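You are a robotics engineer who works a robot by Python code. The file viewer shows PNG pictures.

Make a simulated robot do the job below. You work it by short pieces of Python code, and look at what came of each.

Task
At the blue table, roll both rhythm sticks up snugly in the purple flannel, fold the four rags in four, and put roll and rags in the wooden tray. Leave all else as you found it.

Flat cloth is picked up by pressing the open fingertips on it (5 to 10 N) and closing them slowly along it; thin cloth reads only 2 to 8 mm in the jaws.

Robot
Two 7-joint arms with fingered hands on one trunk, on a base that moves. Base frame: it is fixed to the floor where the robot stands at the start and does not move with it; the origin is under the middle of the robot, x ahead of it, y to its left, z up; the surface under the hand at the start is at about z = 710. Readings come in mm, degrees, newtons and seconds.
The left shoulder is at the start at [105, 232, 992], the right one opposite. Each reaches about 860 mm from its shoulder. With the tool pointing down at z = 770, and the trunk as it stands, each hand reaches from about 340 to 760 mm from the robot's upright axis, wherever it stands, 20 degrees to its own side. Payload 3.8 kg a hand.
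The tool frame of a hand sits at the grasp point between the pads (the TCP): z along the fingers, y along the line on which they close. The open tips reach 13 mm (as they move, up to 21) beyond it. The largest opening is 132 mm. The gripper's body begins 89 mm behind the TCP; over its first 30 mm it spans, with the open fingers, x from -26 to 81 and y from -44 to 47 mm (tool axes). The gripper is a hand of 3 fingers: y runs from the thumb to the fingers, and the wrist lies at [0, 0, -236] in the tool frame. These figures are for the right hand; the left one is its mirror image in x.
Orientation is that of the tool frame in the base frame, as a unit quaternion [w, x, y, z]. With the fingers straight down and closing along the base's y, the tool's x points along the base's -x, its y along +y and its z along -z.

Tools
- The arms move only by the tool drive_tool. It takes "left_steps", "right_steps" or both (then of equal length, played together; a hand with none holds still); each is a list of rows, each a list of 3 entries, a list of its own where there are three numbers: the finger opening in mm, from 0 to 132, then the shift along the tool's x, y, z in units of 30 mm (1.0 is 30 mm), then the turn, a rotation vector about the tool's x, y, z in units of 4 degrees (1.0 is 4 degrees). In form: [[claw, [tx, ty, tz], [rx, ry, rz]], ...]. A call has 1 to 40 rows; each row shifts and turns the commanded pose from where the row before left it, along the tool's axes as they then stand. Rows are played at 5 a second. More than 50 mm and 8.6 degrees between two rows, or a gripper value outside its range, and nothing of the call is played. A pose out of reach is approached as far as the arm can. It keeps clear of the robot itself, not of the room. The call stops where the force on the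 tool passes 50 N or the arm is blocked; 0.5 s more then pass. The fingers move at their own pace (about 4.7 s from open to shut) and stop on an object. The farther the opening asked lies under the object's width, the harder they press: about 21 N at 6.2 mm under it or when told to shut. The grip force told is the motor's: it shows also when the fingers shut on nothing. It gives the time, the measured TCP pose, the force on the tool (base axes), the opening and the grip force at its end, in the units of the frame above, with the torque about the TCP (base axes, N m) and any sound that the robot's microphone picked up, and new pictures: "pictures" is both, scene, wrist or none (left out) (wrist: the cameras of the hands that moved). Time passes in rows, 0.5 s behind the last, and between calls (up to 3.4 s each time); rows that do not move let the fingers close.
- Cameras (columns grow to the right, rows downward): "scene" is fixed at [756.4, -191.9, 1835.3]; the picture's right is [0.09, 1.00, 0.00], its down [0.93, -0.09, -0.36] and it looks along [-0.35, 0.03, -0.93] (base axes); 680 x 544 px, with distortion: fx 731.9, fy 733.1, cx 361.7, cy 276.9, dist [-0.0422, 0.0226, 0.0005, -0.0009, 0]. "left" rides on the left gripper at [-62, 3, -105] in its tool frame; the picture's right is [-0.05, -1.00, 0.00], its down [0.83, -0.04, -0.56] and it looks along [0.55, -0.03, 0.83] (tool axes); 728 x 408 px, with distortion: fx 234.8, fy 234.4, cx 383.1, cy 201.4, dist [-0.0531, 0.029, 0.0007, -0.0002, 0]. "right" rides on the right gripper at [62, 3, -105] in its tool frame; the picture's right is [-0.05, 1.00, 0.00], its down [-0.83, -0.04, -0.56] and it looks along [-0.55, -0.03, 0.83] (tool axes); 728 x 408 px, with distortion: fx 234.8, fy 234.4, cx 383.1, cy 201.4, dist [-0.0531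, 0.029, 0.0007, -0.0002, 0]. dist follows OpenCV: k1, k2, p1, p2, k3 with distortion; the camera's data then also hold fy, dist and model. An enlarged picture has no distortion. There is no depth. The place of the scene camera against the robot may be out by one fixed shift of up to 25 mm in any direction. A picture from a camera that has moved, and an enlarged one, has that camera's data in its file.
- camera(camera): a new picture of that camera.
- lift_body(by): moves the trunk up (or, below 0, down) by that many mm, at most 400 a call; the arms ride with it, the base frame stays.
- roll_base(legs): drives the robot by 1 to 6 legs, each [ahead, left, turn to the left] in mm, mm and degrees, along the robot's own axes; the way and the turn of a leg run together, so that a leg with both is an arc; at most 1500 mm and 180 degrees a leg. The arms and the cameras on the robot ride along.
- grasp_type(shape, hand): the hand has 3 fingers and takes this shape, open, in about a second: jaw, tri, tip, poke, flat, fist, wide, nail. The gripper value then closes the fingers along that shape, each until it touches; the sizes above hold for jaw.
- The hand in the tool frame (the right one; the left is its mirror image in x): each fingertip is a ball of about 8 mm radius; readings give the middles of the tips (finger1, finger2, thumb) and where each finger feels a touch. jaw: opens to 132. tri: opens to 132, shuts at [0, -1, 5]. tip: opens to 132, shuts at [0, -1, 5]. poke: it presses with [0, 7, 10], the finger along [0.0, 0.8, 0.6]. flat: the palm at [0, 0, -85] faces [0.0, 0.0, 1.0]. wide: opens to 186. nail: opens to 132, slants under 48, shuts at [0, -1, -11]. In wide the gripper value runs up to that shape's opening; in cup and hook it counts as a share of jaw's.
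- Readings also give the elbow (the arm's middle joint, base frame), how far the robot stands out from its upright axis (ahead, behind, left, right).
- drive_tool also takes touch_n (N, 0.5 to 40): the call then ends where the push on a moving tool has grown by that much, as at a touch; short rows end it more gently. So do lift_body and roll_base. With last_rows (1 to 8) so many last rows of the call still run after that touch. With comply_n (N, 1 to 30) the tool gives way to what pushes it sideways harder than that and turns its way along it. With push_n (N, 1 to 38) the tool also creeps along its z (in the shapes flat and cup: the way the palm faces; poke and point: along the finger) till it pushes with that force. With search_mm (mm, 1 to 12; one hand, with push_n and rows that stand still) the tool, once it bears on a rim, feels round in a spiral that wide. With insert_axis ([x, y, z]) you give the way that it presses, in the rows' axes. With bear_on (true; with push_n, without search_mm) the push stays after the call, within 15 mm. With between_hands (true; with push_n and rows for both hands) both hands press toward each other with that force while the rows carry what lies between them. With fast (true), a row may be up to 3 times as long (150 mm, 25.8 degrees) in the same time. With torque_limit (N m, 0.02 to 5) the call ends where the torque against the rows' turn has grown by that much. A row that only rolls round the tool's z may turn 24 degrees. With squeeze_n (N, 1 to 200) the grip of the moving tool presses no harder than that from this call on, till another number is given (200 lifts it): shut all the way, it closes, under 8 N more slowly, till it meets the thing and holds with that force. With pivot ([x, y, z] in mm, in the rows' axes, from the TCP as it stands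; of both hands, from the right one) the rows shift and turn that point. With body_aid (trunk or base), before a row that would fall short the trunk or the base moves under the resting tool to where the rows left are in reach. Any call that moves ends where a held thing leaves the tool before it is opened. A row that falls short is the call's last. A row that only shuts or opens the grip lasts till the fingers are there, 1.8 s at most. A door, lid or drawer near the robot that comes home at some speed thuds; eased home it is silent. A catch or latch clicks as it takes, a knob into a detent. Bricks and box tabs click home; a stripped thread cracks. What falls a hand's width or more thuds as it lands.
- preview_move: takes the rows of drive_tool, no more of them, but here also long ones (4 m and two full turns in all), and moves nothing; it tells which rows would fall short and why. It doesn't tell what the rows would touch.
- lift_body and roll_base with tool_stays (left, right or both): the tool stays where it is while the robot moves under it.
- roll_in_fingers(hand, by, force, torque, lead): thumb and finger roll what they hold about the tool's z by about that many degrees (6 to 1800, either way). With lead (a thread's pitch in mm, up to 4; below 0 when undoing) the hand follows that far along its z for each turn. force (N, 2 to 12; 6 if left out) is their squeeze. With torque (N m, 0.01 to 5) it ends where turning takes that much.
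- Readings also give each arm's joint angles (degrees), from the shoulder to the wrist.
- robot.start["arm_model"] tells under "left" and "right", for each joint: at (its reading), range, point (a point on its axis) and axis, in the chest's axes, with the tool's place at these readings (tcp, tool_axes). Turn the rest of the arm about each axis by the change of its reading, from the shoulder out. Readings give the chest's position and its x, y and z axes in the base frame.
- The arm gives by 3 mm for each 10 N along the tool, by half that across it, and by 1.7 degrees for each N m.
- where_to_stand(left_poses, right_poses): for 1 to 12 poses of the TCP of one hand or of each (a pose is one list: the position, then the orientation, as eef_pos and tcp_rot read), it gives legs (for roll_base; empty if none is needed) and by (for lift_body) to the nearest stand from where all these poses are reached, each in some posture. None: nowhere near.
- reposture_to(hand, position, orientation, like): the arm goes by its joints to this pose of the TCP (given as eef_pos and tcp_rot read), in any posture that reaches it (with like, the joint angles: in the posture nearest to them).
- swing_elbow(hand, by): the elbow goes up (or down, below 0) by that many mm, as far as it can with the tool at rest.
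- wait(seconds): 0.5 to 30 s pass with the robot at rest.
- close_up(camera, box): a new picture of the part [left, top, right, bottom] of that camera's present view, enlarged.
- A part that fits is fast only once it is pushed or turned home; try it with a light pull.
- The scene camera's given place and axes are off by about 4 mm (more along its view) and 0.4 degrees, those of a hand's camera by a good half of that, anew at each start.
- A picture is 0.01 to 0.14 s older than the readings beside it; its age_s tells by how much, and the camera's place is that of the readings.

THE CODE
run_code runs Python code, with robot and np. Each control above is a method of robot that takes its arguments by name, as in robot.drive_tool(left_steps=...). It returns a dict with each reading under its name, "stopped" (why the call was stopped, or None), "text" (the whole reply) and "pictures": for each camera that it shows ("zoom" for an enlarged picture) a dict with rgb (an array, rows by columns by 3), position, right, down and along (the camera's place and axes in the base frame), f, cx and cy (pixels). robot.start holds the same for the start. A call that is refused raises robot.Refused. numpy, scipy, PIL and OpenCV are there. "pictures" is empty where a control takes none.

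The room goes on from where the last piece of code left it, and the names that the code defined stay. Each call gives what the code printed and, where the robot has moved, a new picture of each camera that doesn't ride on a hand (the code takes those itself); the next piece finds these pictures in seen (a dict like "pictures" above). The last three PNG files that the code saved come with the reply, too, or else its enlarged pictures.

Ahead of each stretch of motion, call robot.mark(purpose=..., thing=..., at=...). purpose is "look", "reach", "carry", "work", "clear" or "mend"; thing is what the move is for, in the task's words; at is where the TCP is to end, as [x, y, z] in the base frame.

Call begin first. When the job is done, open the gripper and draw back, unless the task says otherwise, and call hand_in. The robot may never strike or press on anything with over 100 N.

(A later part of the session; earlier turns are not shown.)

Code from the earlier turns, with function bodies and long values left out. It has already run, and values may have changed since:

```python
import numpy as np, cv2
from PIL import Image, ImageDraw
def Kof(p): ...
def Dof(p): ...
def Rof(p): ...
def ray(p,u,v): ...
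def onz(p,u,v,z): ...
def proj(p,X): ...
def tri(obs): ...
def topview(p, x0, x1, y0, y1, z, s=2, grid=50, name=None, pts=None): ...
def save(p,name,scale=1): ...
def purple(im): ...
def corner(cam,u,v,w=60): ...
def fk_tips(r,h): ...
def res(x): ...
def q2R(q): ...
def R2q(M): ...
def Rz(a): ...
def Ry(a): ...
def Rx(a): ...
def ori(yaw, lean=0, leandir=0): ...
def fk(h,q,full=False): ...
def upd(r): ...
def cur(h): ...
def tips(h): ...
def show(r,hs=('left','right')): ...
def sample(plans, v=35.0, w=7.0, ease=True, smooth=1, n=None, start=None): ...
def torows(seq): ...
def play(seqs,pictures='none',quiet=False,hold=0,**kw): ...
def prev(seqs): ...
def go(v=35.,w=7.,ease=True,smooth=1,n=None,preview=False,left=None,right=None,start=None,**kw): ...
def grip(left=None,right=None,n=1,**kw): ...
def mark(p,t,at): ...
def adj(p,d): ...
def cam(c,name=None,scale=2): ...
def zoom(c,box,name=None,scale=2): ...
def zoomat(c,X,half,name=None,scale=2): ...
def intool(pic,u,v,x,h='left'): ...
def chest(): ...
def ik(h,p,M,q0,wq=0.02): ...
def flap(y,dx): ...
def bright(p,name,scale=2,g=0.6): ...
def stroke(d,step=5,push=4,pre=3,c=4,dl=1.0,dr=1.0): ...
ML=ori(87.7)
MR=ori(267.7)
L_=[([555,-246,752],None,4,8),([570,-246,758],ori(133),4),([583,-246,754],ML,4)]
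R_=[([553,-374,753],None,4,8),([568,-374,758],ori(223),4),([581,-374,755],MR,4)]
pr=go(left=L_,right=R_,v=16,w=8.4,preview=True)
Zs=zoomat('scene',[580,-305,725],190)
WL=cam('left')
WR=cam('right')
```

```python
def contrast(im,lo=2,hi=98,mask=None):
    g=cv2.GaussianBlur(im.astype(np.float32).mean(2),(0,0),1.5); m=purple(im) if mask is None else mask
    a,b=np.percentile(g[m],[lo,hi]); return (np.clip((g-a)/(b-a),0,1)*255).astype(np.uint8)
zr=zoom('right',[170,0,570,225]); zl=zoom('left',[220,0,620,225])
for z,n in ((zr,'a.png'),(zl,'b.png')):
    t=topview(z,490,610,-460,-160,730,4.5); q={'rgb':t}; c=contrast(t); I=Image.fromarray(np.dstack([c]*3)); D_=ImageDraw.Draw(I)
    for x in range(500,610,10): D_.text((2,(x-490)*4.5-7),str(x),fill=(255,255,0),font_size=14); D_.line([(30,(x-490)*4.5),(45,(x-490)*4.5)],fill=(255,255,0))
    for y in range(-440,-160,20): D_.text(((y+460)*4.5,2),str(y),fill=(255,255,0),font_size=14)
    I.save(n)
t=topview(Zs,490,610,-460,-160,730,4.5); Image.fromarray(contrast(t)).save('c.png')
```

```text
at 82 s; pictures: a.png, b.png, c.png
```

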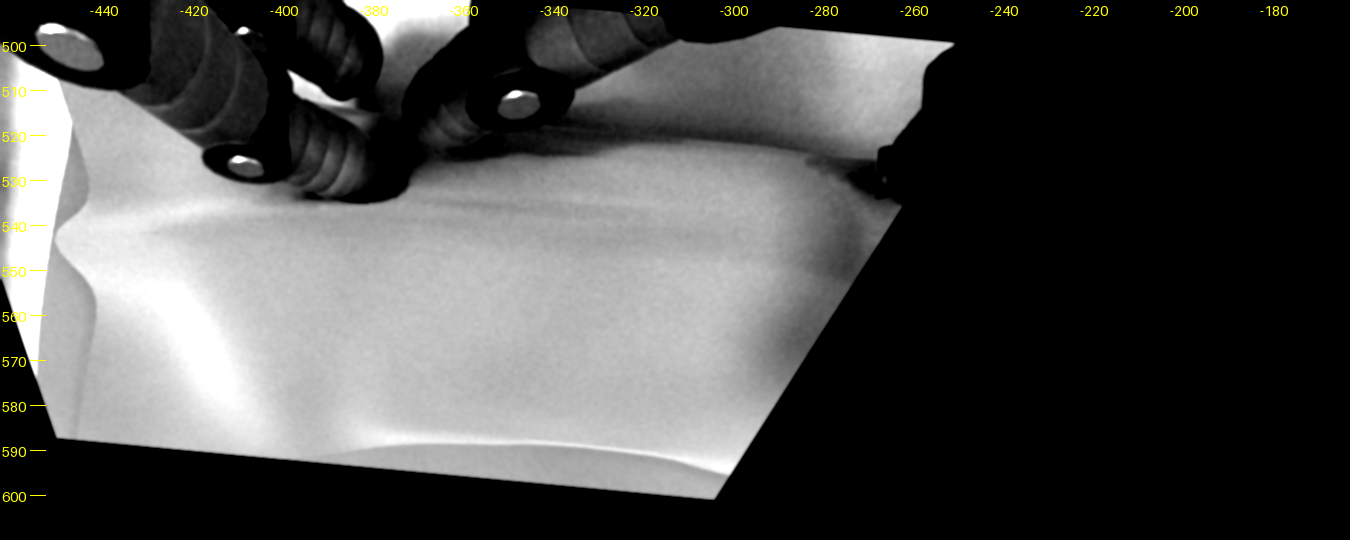

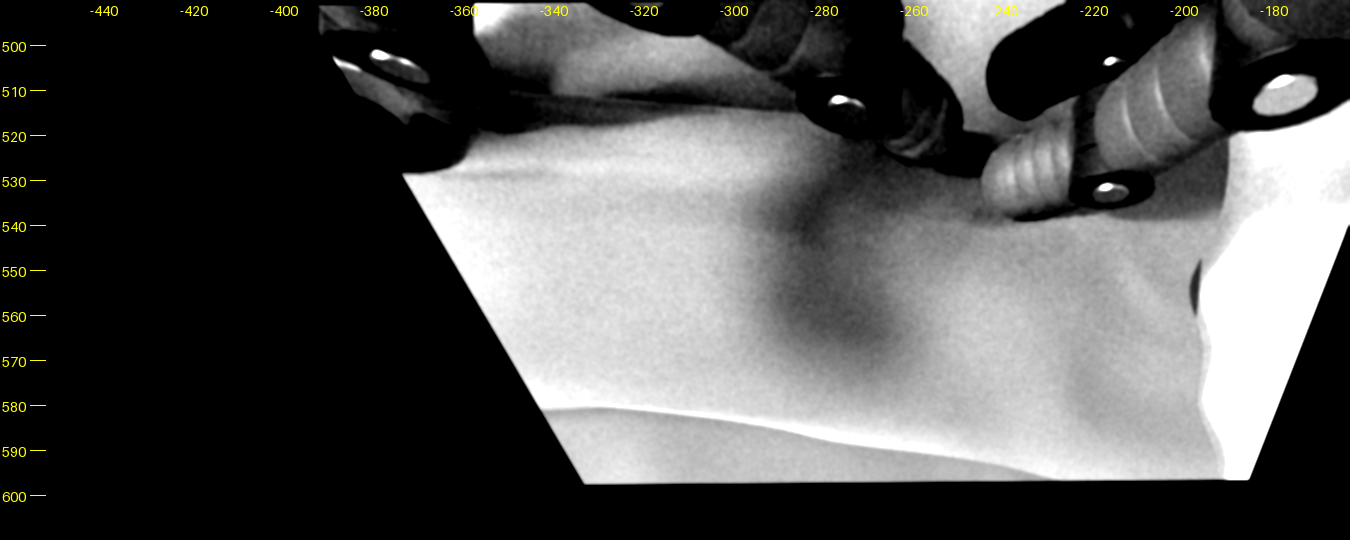

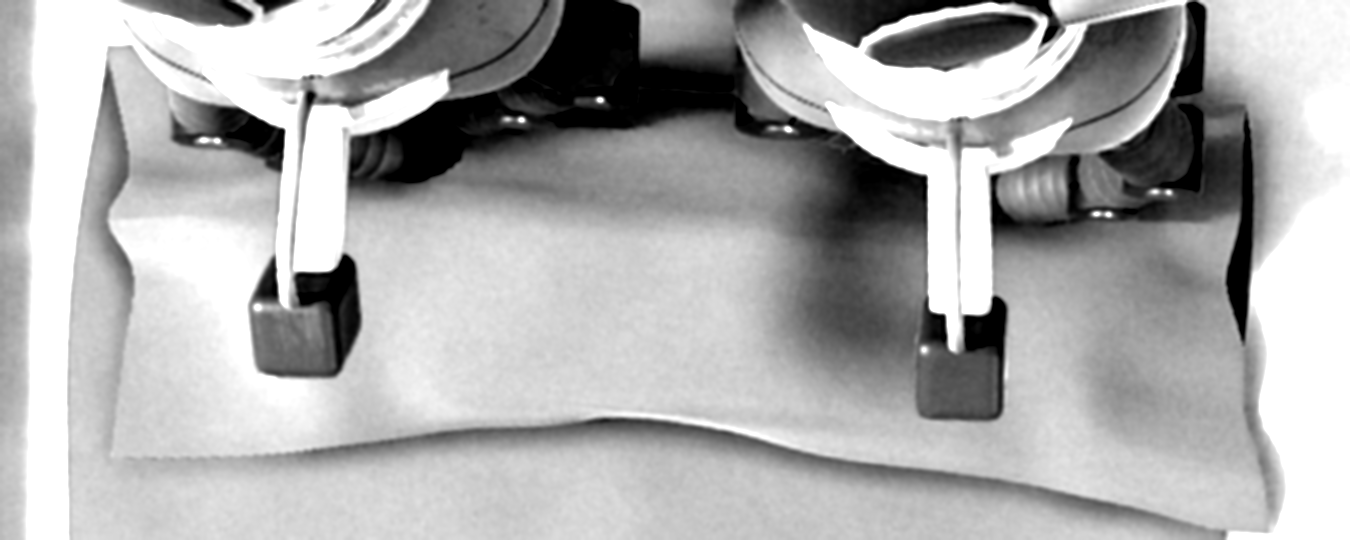

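```python
mark('mend','roll of flannel and sticks',[565,-244,727])
r=go(left=[([517,-243.3,756],ML,4,12),([600,-246,757],ML,4),([622,-247,742],ML,4),([617,-247,727.5],ML,4,8),([566,-245,727],ML,4,8)],
     right=[([515,-372,756],MR,4,12),([596,-375,758],MR,4),([618,-376,743],MR,4),([613,-376,728.5],MR,4,8),([562,-374,728],MR,4,8)],v=22)
Zs=zoomat('scene',[580,-305,725],190); topview(Zs,460,720,-480,-140,722,4,grid=20,name='c.png')
WL=cam('left'); WR=cam('right'); bright(WL,'a.png'); bright(WR,'b.png')
```

```text
t 85.9 stopped: None
  left [ 566.1 -244.5  728.3] yaw 87.5 z [ 0. -0. -1.] F [0.2, -0.1, 0.2] gap 4.4 gf 0.1 q [122, 46, -84, 91, -86, 81, -21]
  right [ 561.9 -373.4  727.6] yaw -91.9 z [-0.  0. -1.] F [0.0, -0.3, -0.1] gap 4.3 gf 0.2 q [115, 53, -77, 97, -90, 86, -19]
  | left joints allow a turn about the tool's z of: [150.0, -190.0]
  | right joints allow a turn about the tool's z of: [190.0, -150.0]
at 86 s; pictures: scene, c.png, a.png, b.png
```

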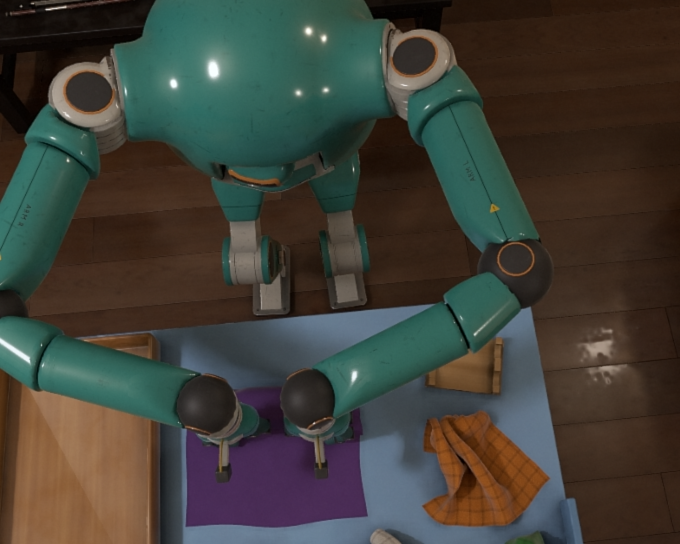

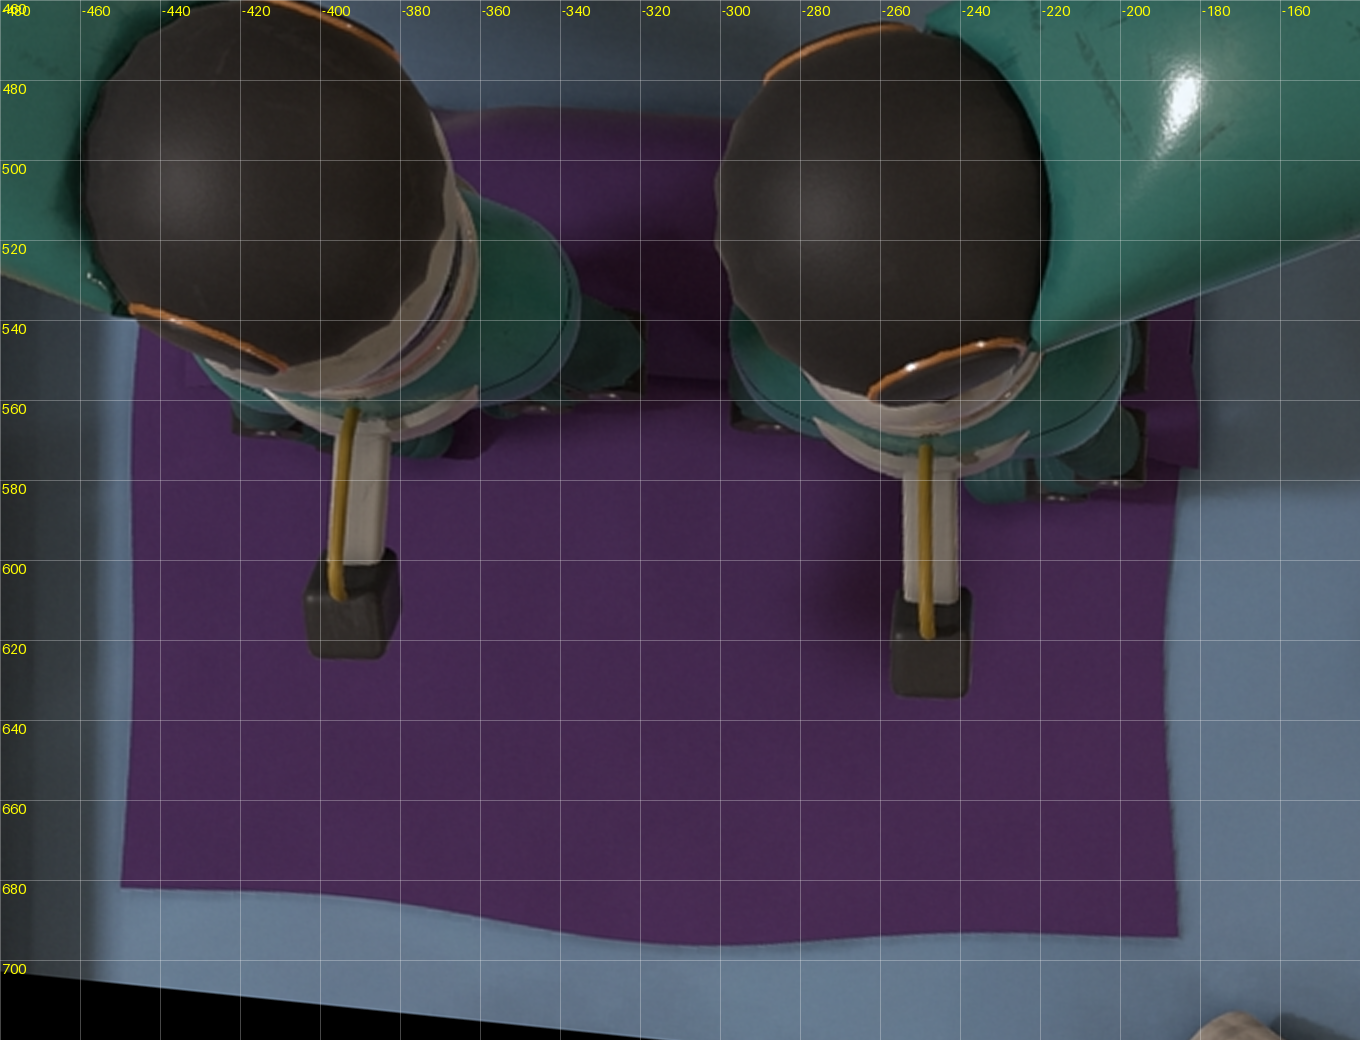

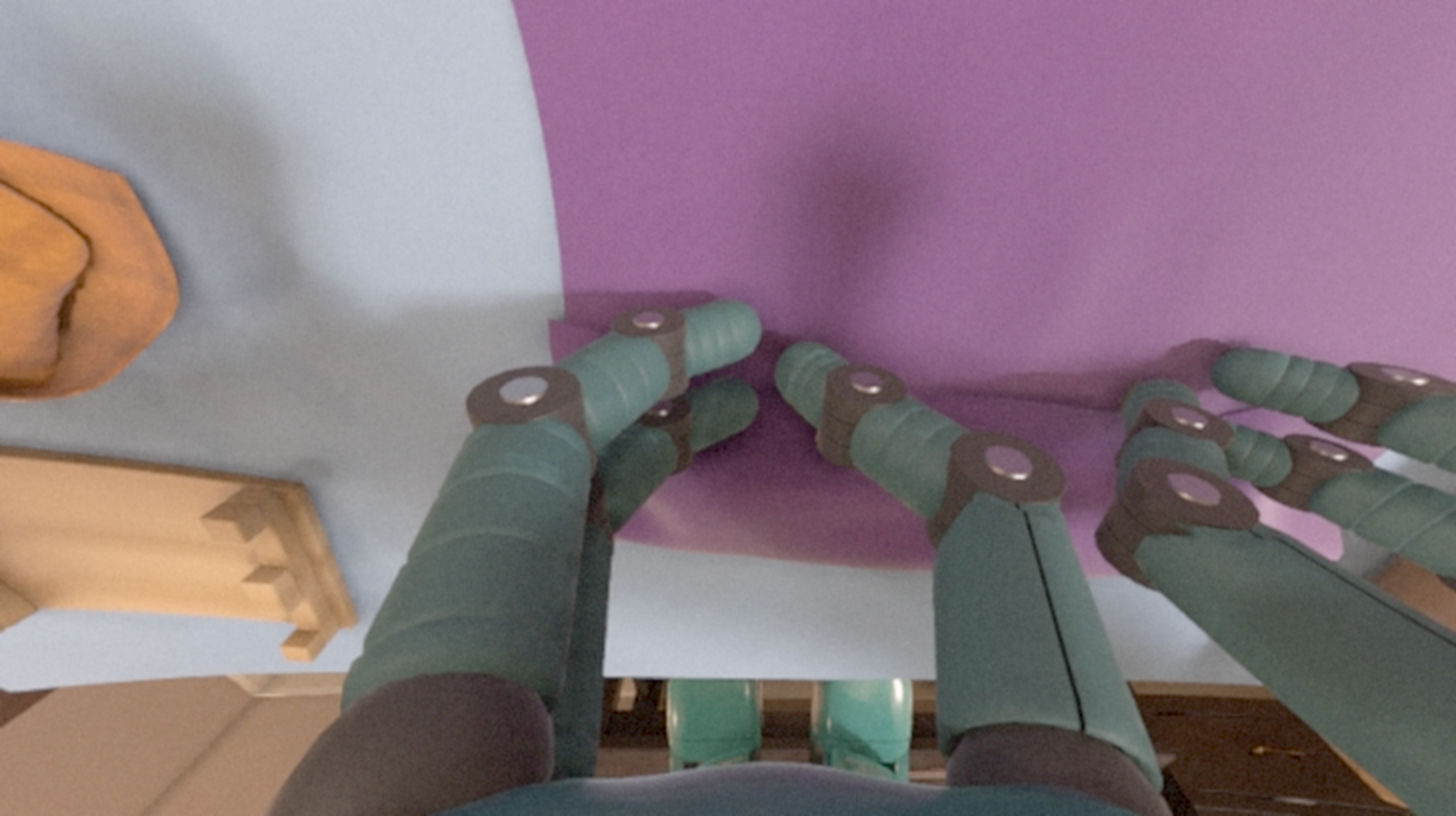

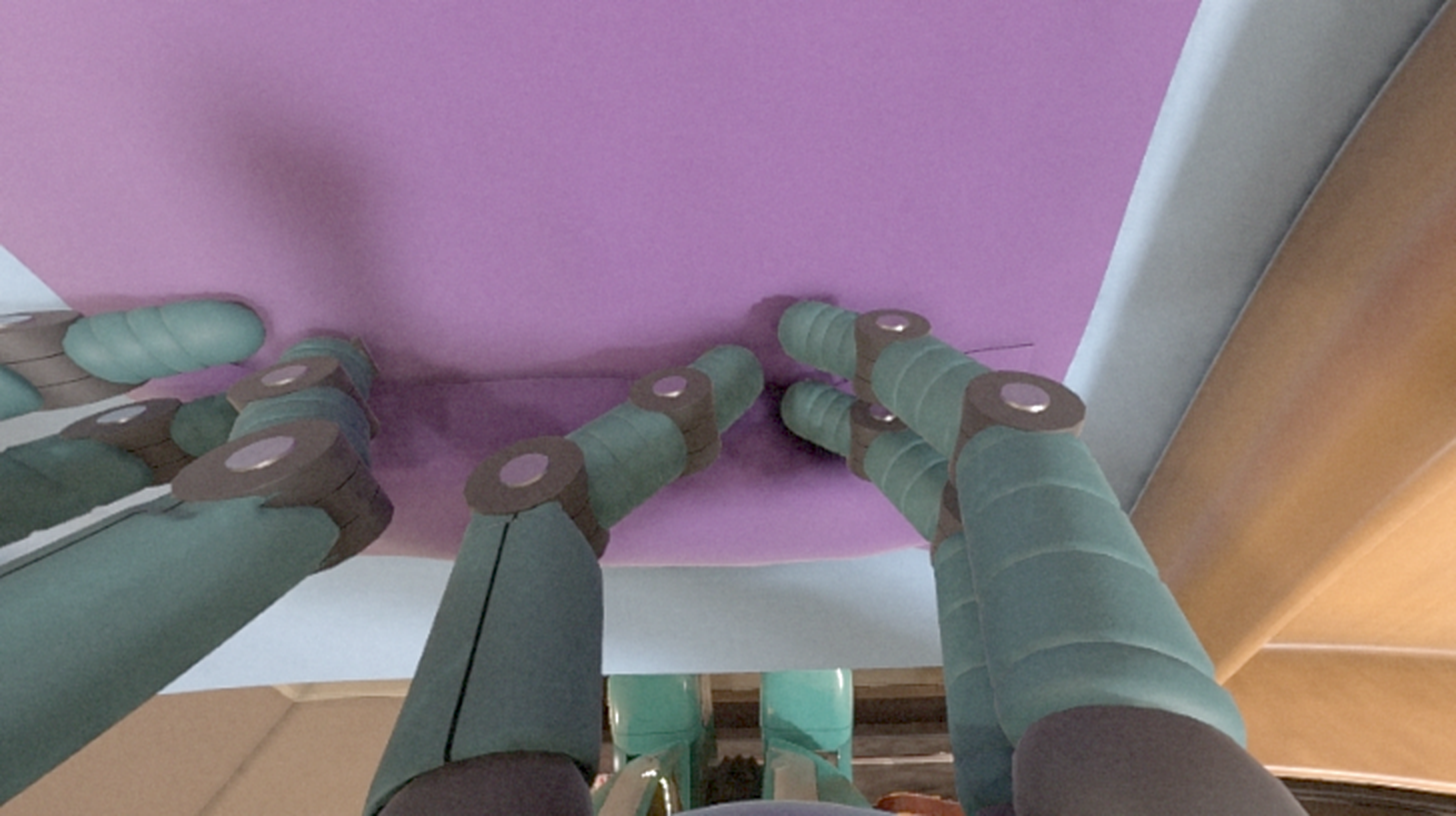

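```python
mark('mend','roll of flannel and sticks',[536,-243,727])
r=go(left=[([536,-243.3,727],ML,4)],right=[([532,-372.2,727.5],MR,4)],v=7)
Zs=zoomat('scene',[560,-305,725],200); topview(Zs,440,710,-480,-140,722,4,grid=20,name='c.png')
WL=cam('left'); WR=cam('right'); bright(WL,'a.png'); bright(WR,'b.png')
```

```text
t 87.7 stopped: None
  left [ 536.1 -243.   726.8] yaw 87.9 z [-0.    0.01 -1.  ] F [0.6, -0.4, 0.3] gap 4.7 gf 0.0 q [123, 47, -86, 98, -86, 81, -15]
  right [ 531.8 -371.7  728.4] yaw -92.5 z [-0.  0. -1.] F [0.2, -0.1, -0.1] gap 4.7 gf 0.0 q [116, 56, -78, 104, -89, 85, -13]
  | left joints allow a turn about the tool's z of: [150.0, -190.0]
  | right joints allow a turn about the tool's z of: [180.0, -150.0]
at 88 s; pictures: scene, c.png, a.png, b.png
```

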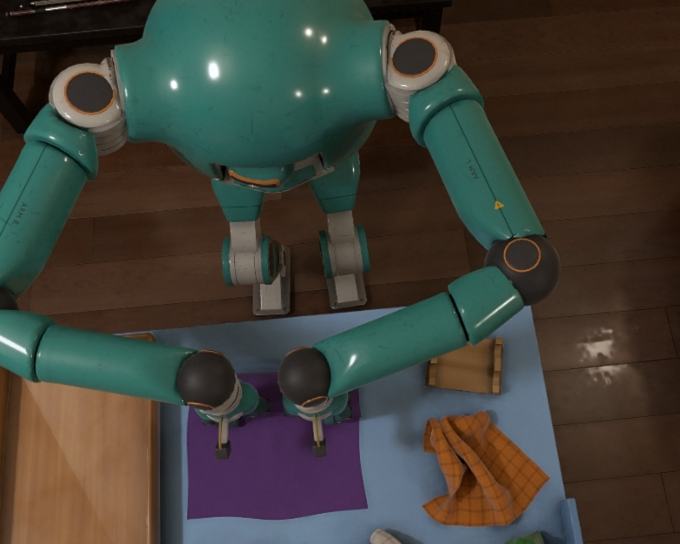

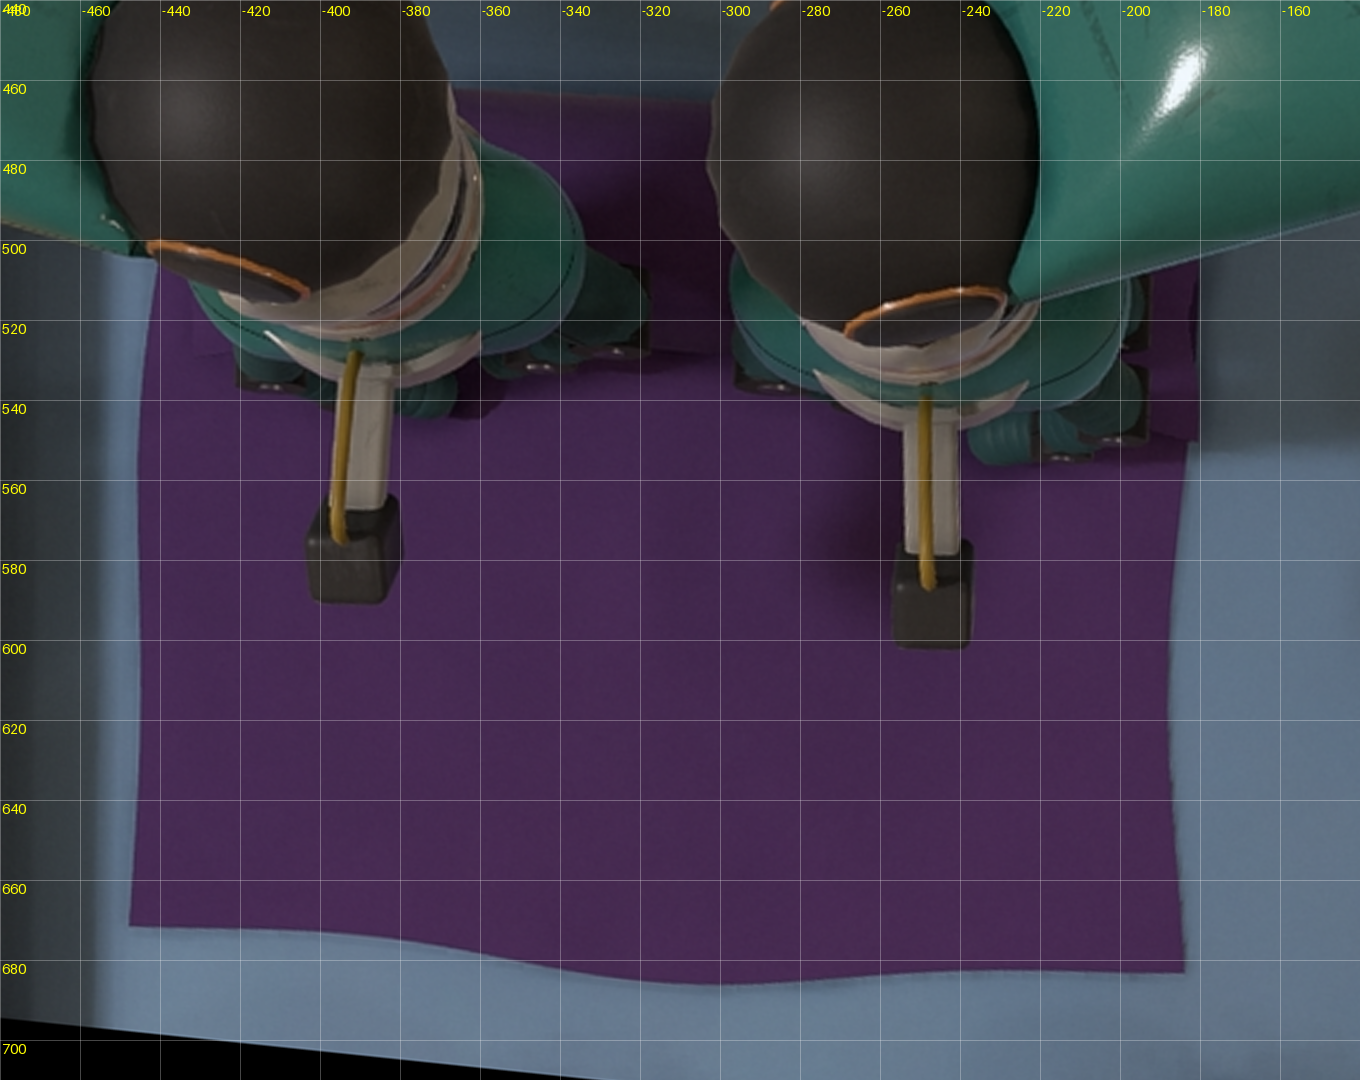

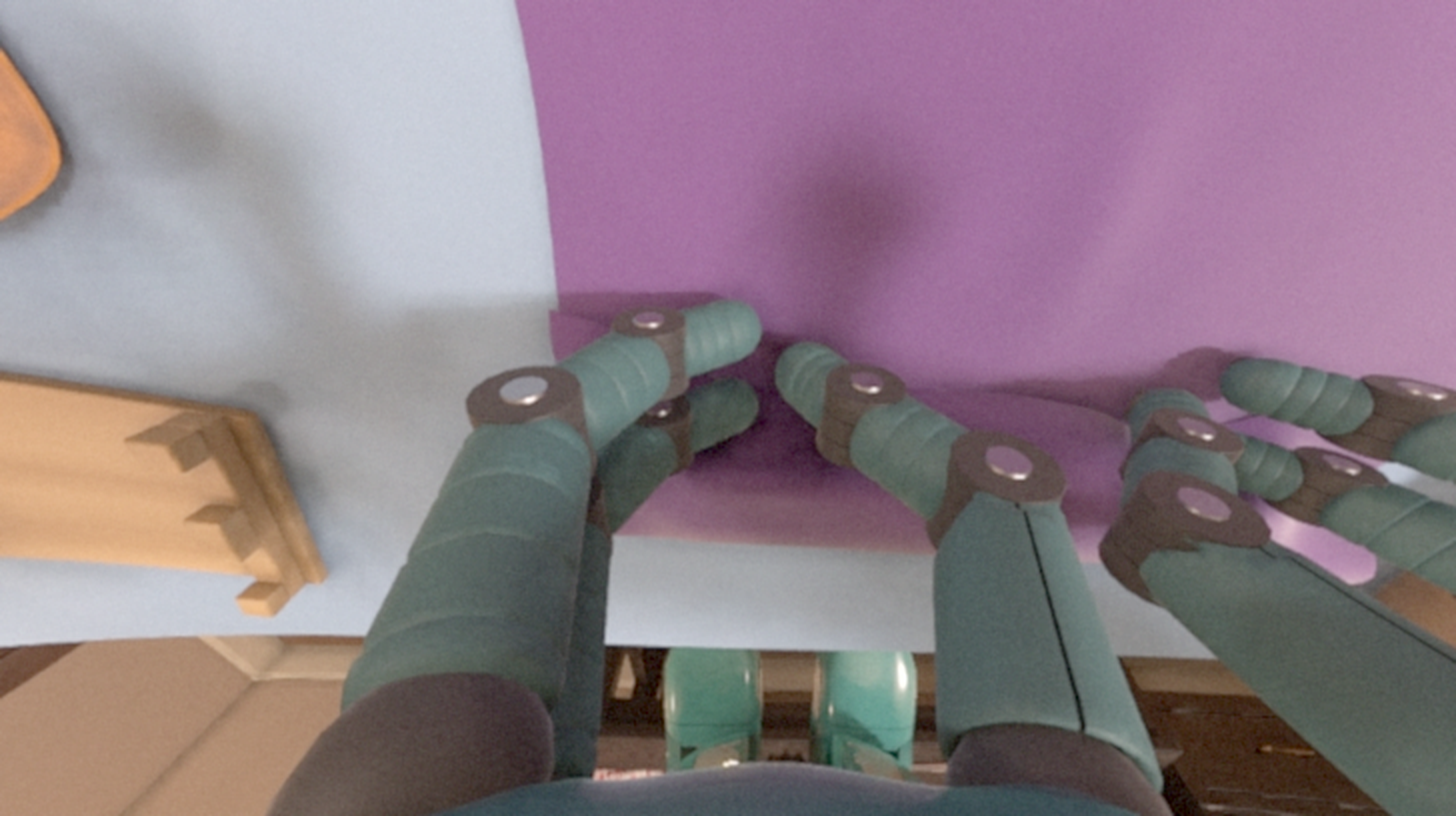

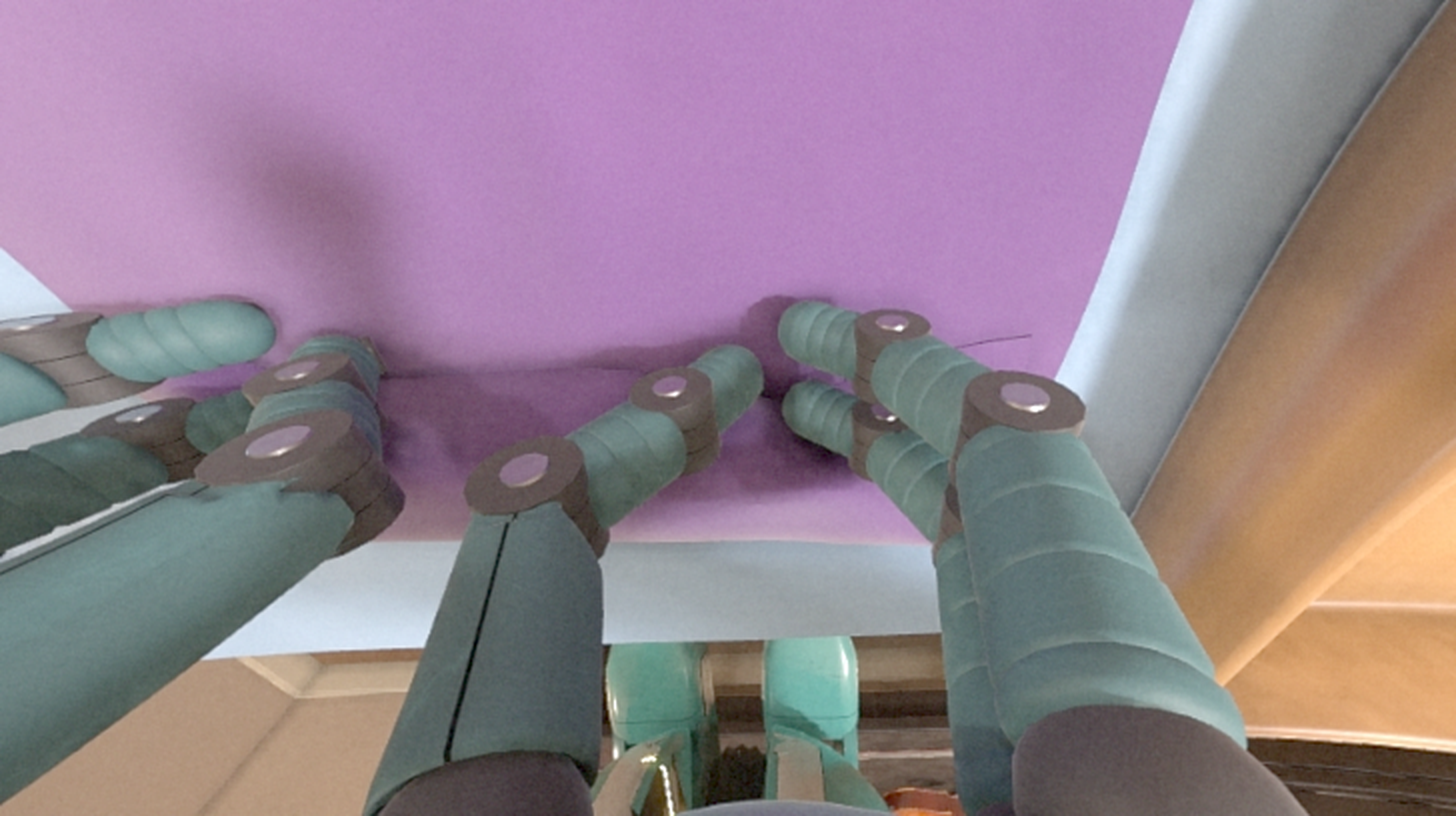

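```python
mark('work','roll of flannel and sticks',[479,-241,745])
r=go(left=[([541,-243.5,740],ML,4,12),([535,-243,755],ML,4),([501,-242,754],ML,4),([500,-242,746.5],ML,4,8)],
     right=[([537,-372.5,741],MR,4,12),([531,-372,756],MR,4),([496,-371,755],MR,4),([495,-371,748],MR,4,8)],v=18,quiet=True)
r=stroke(-20,step=-5,push=3.5,pre=2,dl=1.1,dr=0.85)
Zs=zoomat('scene',[560,-305,725],200); topview(Zs,440,710,-480,-140,722,4,grid=20,name='c.png')
WL=cam('left'); WR=cam('right'); bright(WL,'a.png'); bright(WR,'b.png')
```

```text
t 91.0 stopped: None
  left [ 478.2 -241.5  743.7] yaw 87.9 z [ 0.01 -0.01 -1.  ] F [0.6, 0.6, 5.0] gap 4.1 gf 0.2 q [124, 51, -84, 112, -86, 81, -4]
  right [ 477.9 -370.6  745.8] yaw -91.9 z [ 0.  0. -1.] F [-0.5, 0.2, 2.3] gap 3.4 gf 0.0 q [116, 59, -77, 117, -88, 86, -4]
  | left_touch: [-, -, [5.1, -12.9, 13.6]]
  | right_touch: [-, -, [-3.7, -12.4, 14.7]]
  | left joints allow a turn about the tool's z of: [160.0, -180.0]
  | right joints allow a turn about the tool's z of: [170.0, -160.0]
at 91 s; pictures: scene, c.png, a.png, b.png
```

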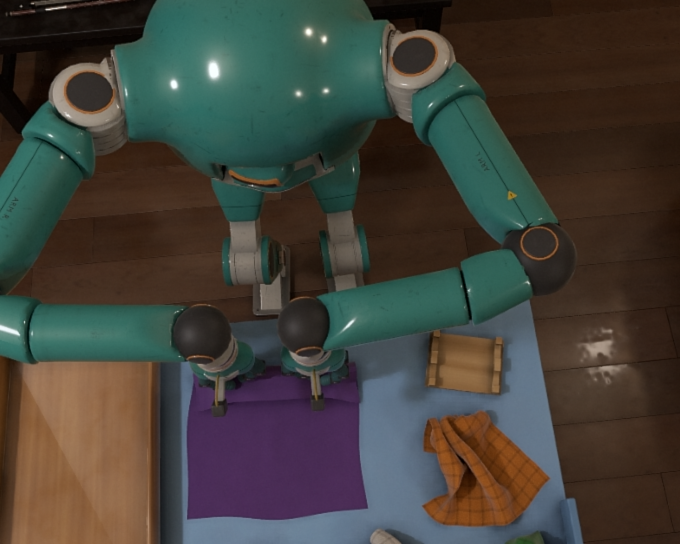

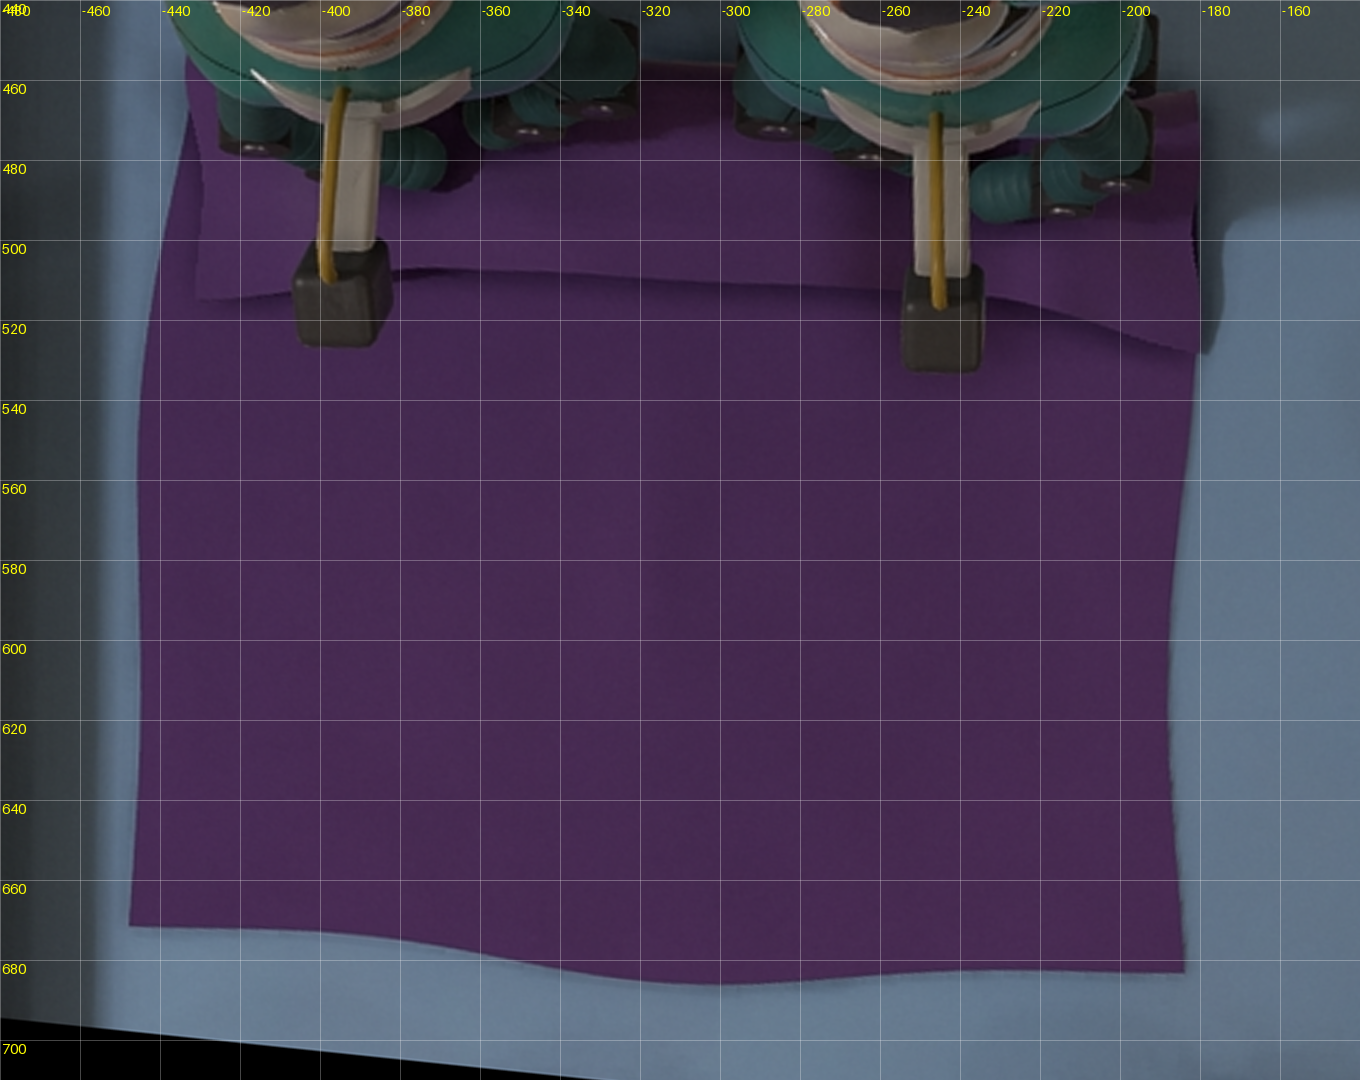

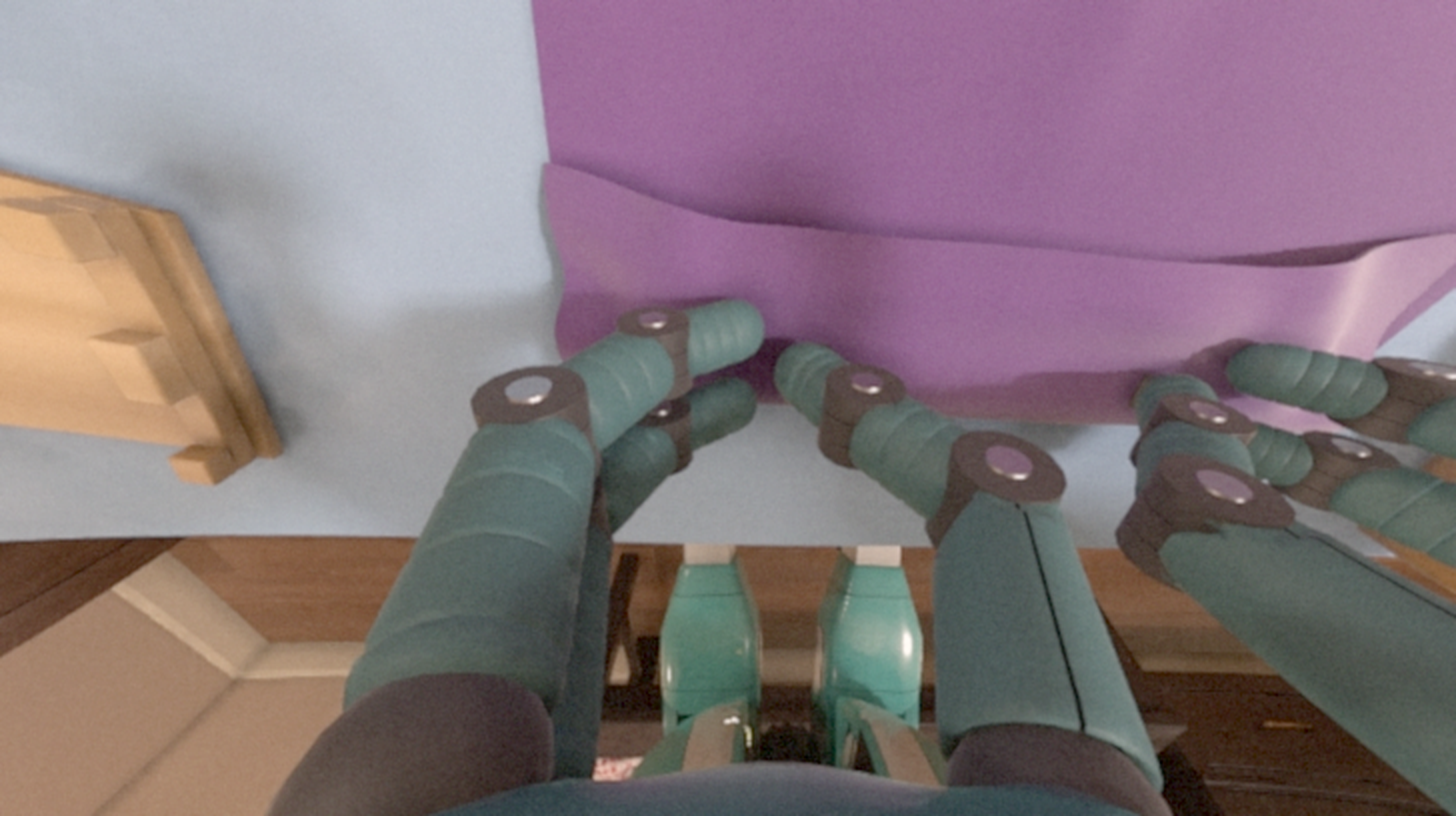

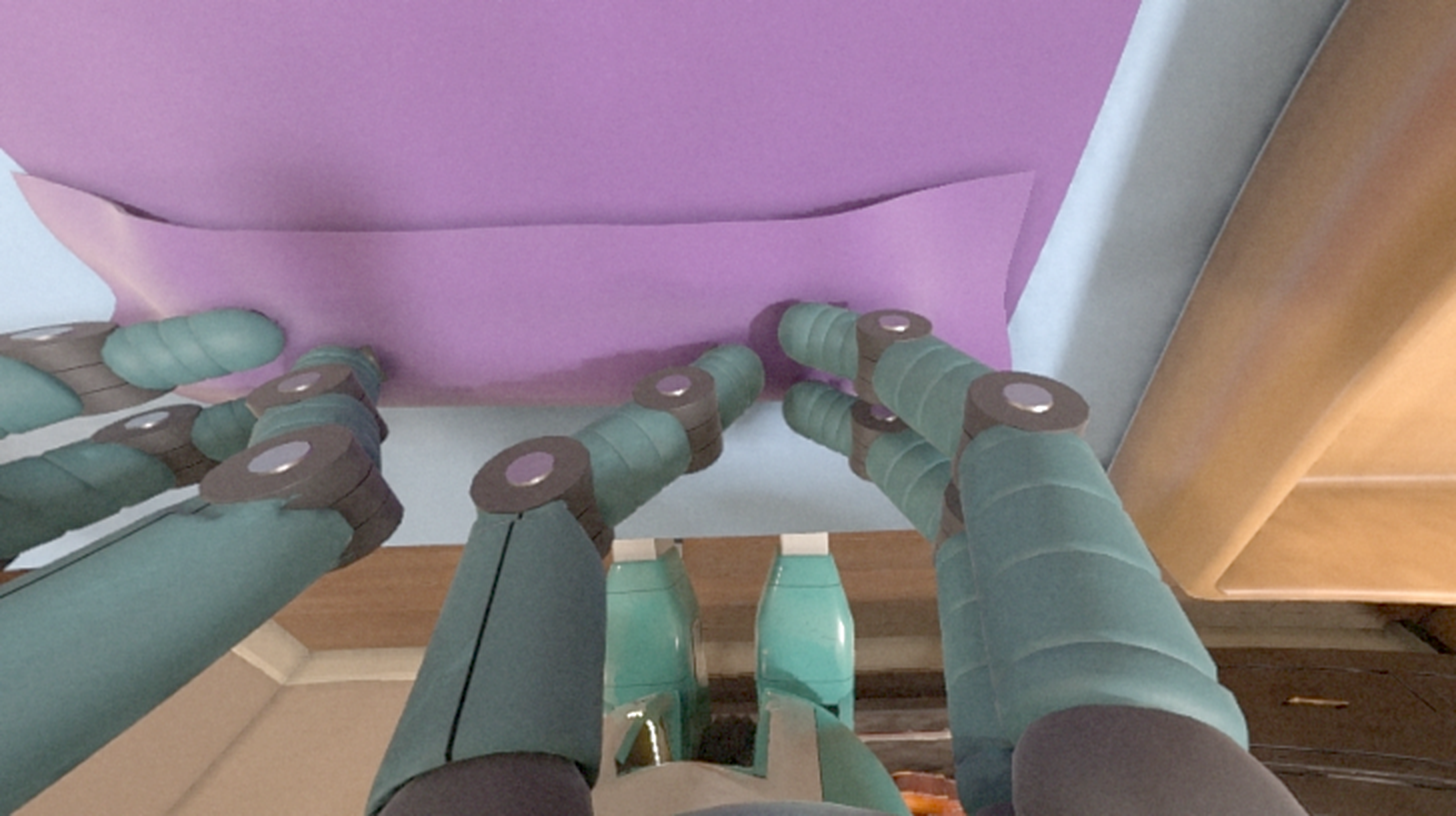

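```python
def TF(T,F,y,az=-2.3):
    # pose for thumb ball centre T=(x,z) and finger ball centres F=(x,z); thumb ahead
    dx,dz=T[0]-F[0],F[1]-T[1]; d=np.hypot(dx,dz); c=max(0,d-17.3)
    tau=np.degrees(np.arctan2(dz,dx))+np.degrees(1.0/d)
    M=ori(180+az,tau,180+az); ft=np.array([0,c/2+8.3,5.])
    return (np.array([F[0],y-(F[0]-480)*0.04,F[1]])-M@ft,M,c)
fl,fr=491.,489.
pL=TF((fl+21,744),(fl-24,761),-243); pR=TF((fr+21,745),(fr-24,762),-371); print(pL[0],pL[2],pL[1][:,2])
mark('reach','roll of flannel and sticks',pL[0]-[0,0,22])
L_=[([478,-241.5,755],None,4,10),([484,-242,762],ori(125,6,178),pL[2]),pL]
R_=[([478,-370.6,756],None,4,10),([483,-371,763],ori(230,6,178),pR[2]),pR]
r=go(left=L_,right=R_,v=16,w=8.4)
WL=cam('left'); WR=cam('right')
zl=zoom('left',[230,30,540,204]); zr=zoom('right',[230,30,540,204]); bright(zl,'a.png'); bright(zr,'b.png')
print(tips('left'),tips('right'))
Zs=zoomat('scene',[540,-305,725],200); topview(Zs,420,690,-480,-140,722,4,grid=20,name='c.png')
```

```text
[ 490.83830607 -243.43744528  756.80422316] 30.804053883222775 [-0.37246935  0.01495991 -0.92792391]
t 94.1 stopped: None
  left [ 490.4 -243.6  755. ] yaw 177.4 z [-0.38  0.02 -0.93] F [0.4, 0.1, 0.0] gap 30.4 gf 0.1 q [125, 44, -87, 87, -62, 90, 64]
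  right [ 489.4 -371.2  756.2] yaw 177.4 z [-0.37  0.01 -0.93] F [-0.3, -0.6, 0.0] gap 30.4 gf 0.0 q [119, 53, -80, 93, -67, 93, 68]
  | left joints allow a turn about the tool's z of: [240.0, -140.0]
  | right joints allow a turn about the tool's z of: [110.0, -240.0]
  err left [-0.4 -0.2 -1.8] 0.4
  err right [ 0.6  0.2 -1.6] 0.4
[[ 466.88685008 -230.53644468  759.52606929]
 [ 466.82812748 -254.65793191  759.11326729]
 [ 510.33388098 -244.7928069   741.99547767]] [[ 465.70366345 -382.25578861  760.15893579]
 [ 467.58740165 -358.81609385  760.04830114]
 [ 510.80752686 -372.39321615  742.98130002]]
at 94 s; pictures: scene, a.png, b.png, c.png
```

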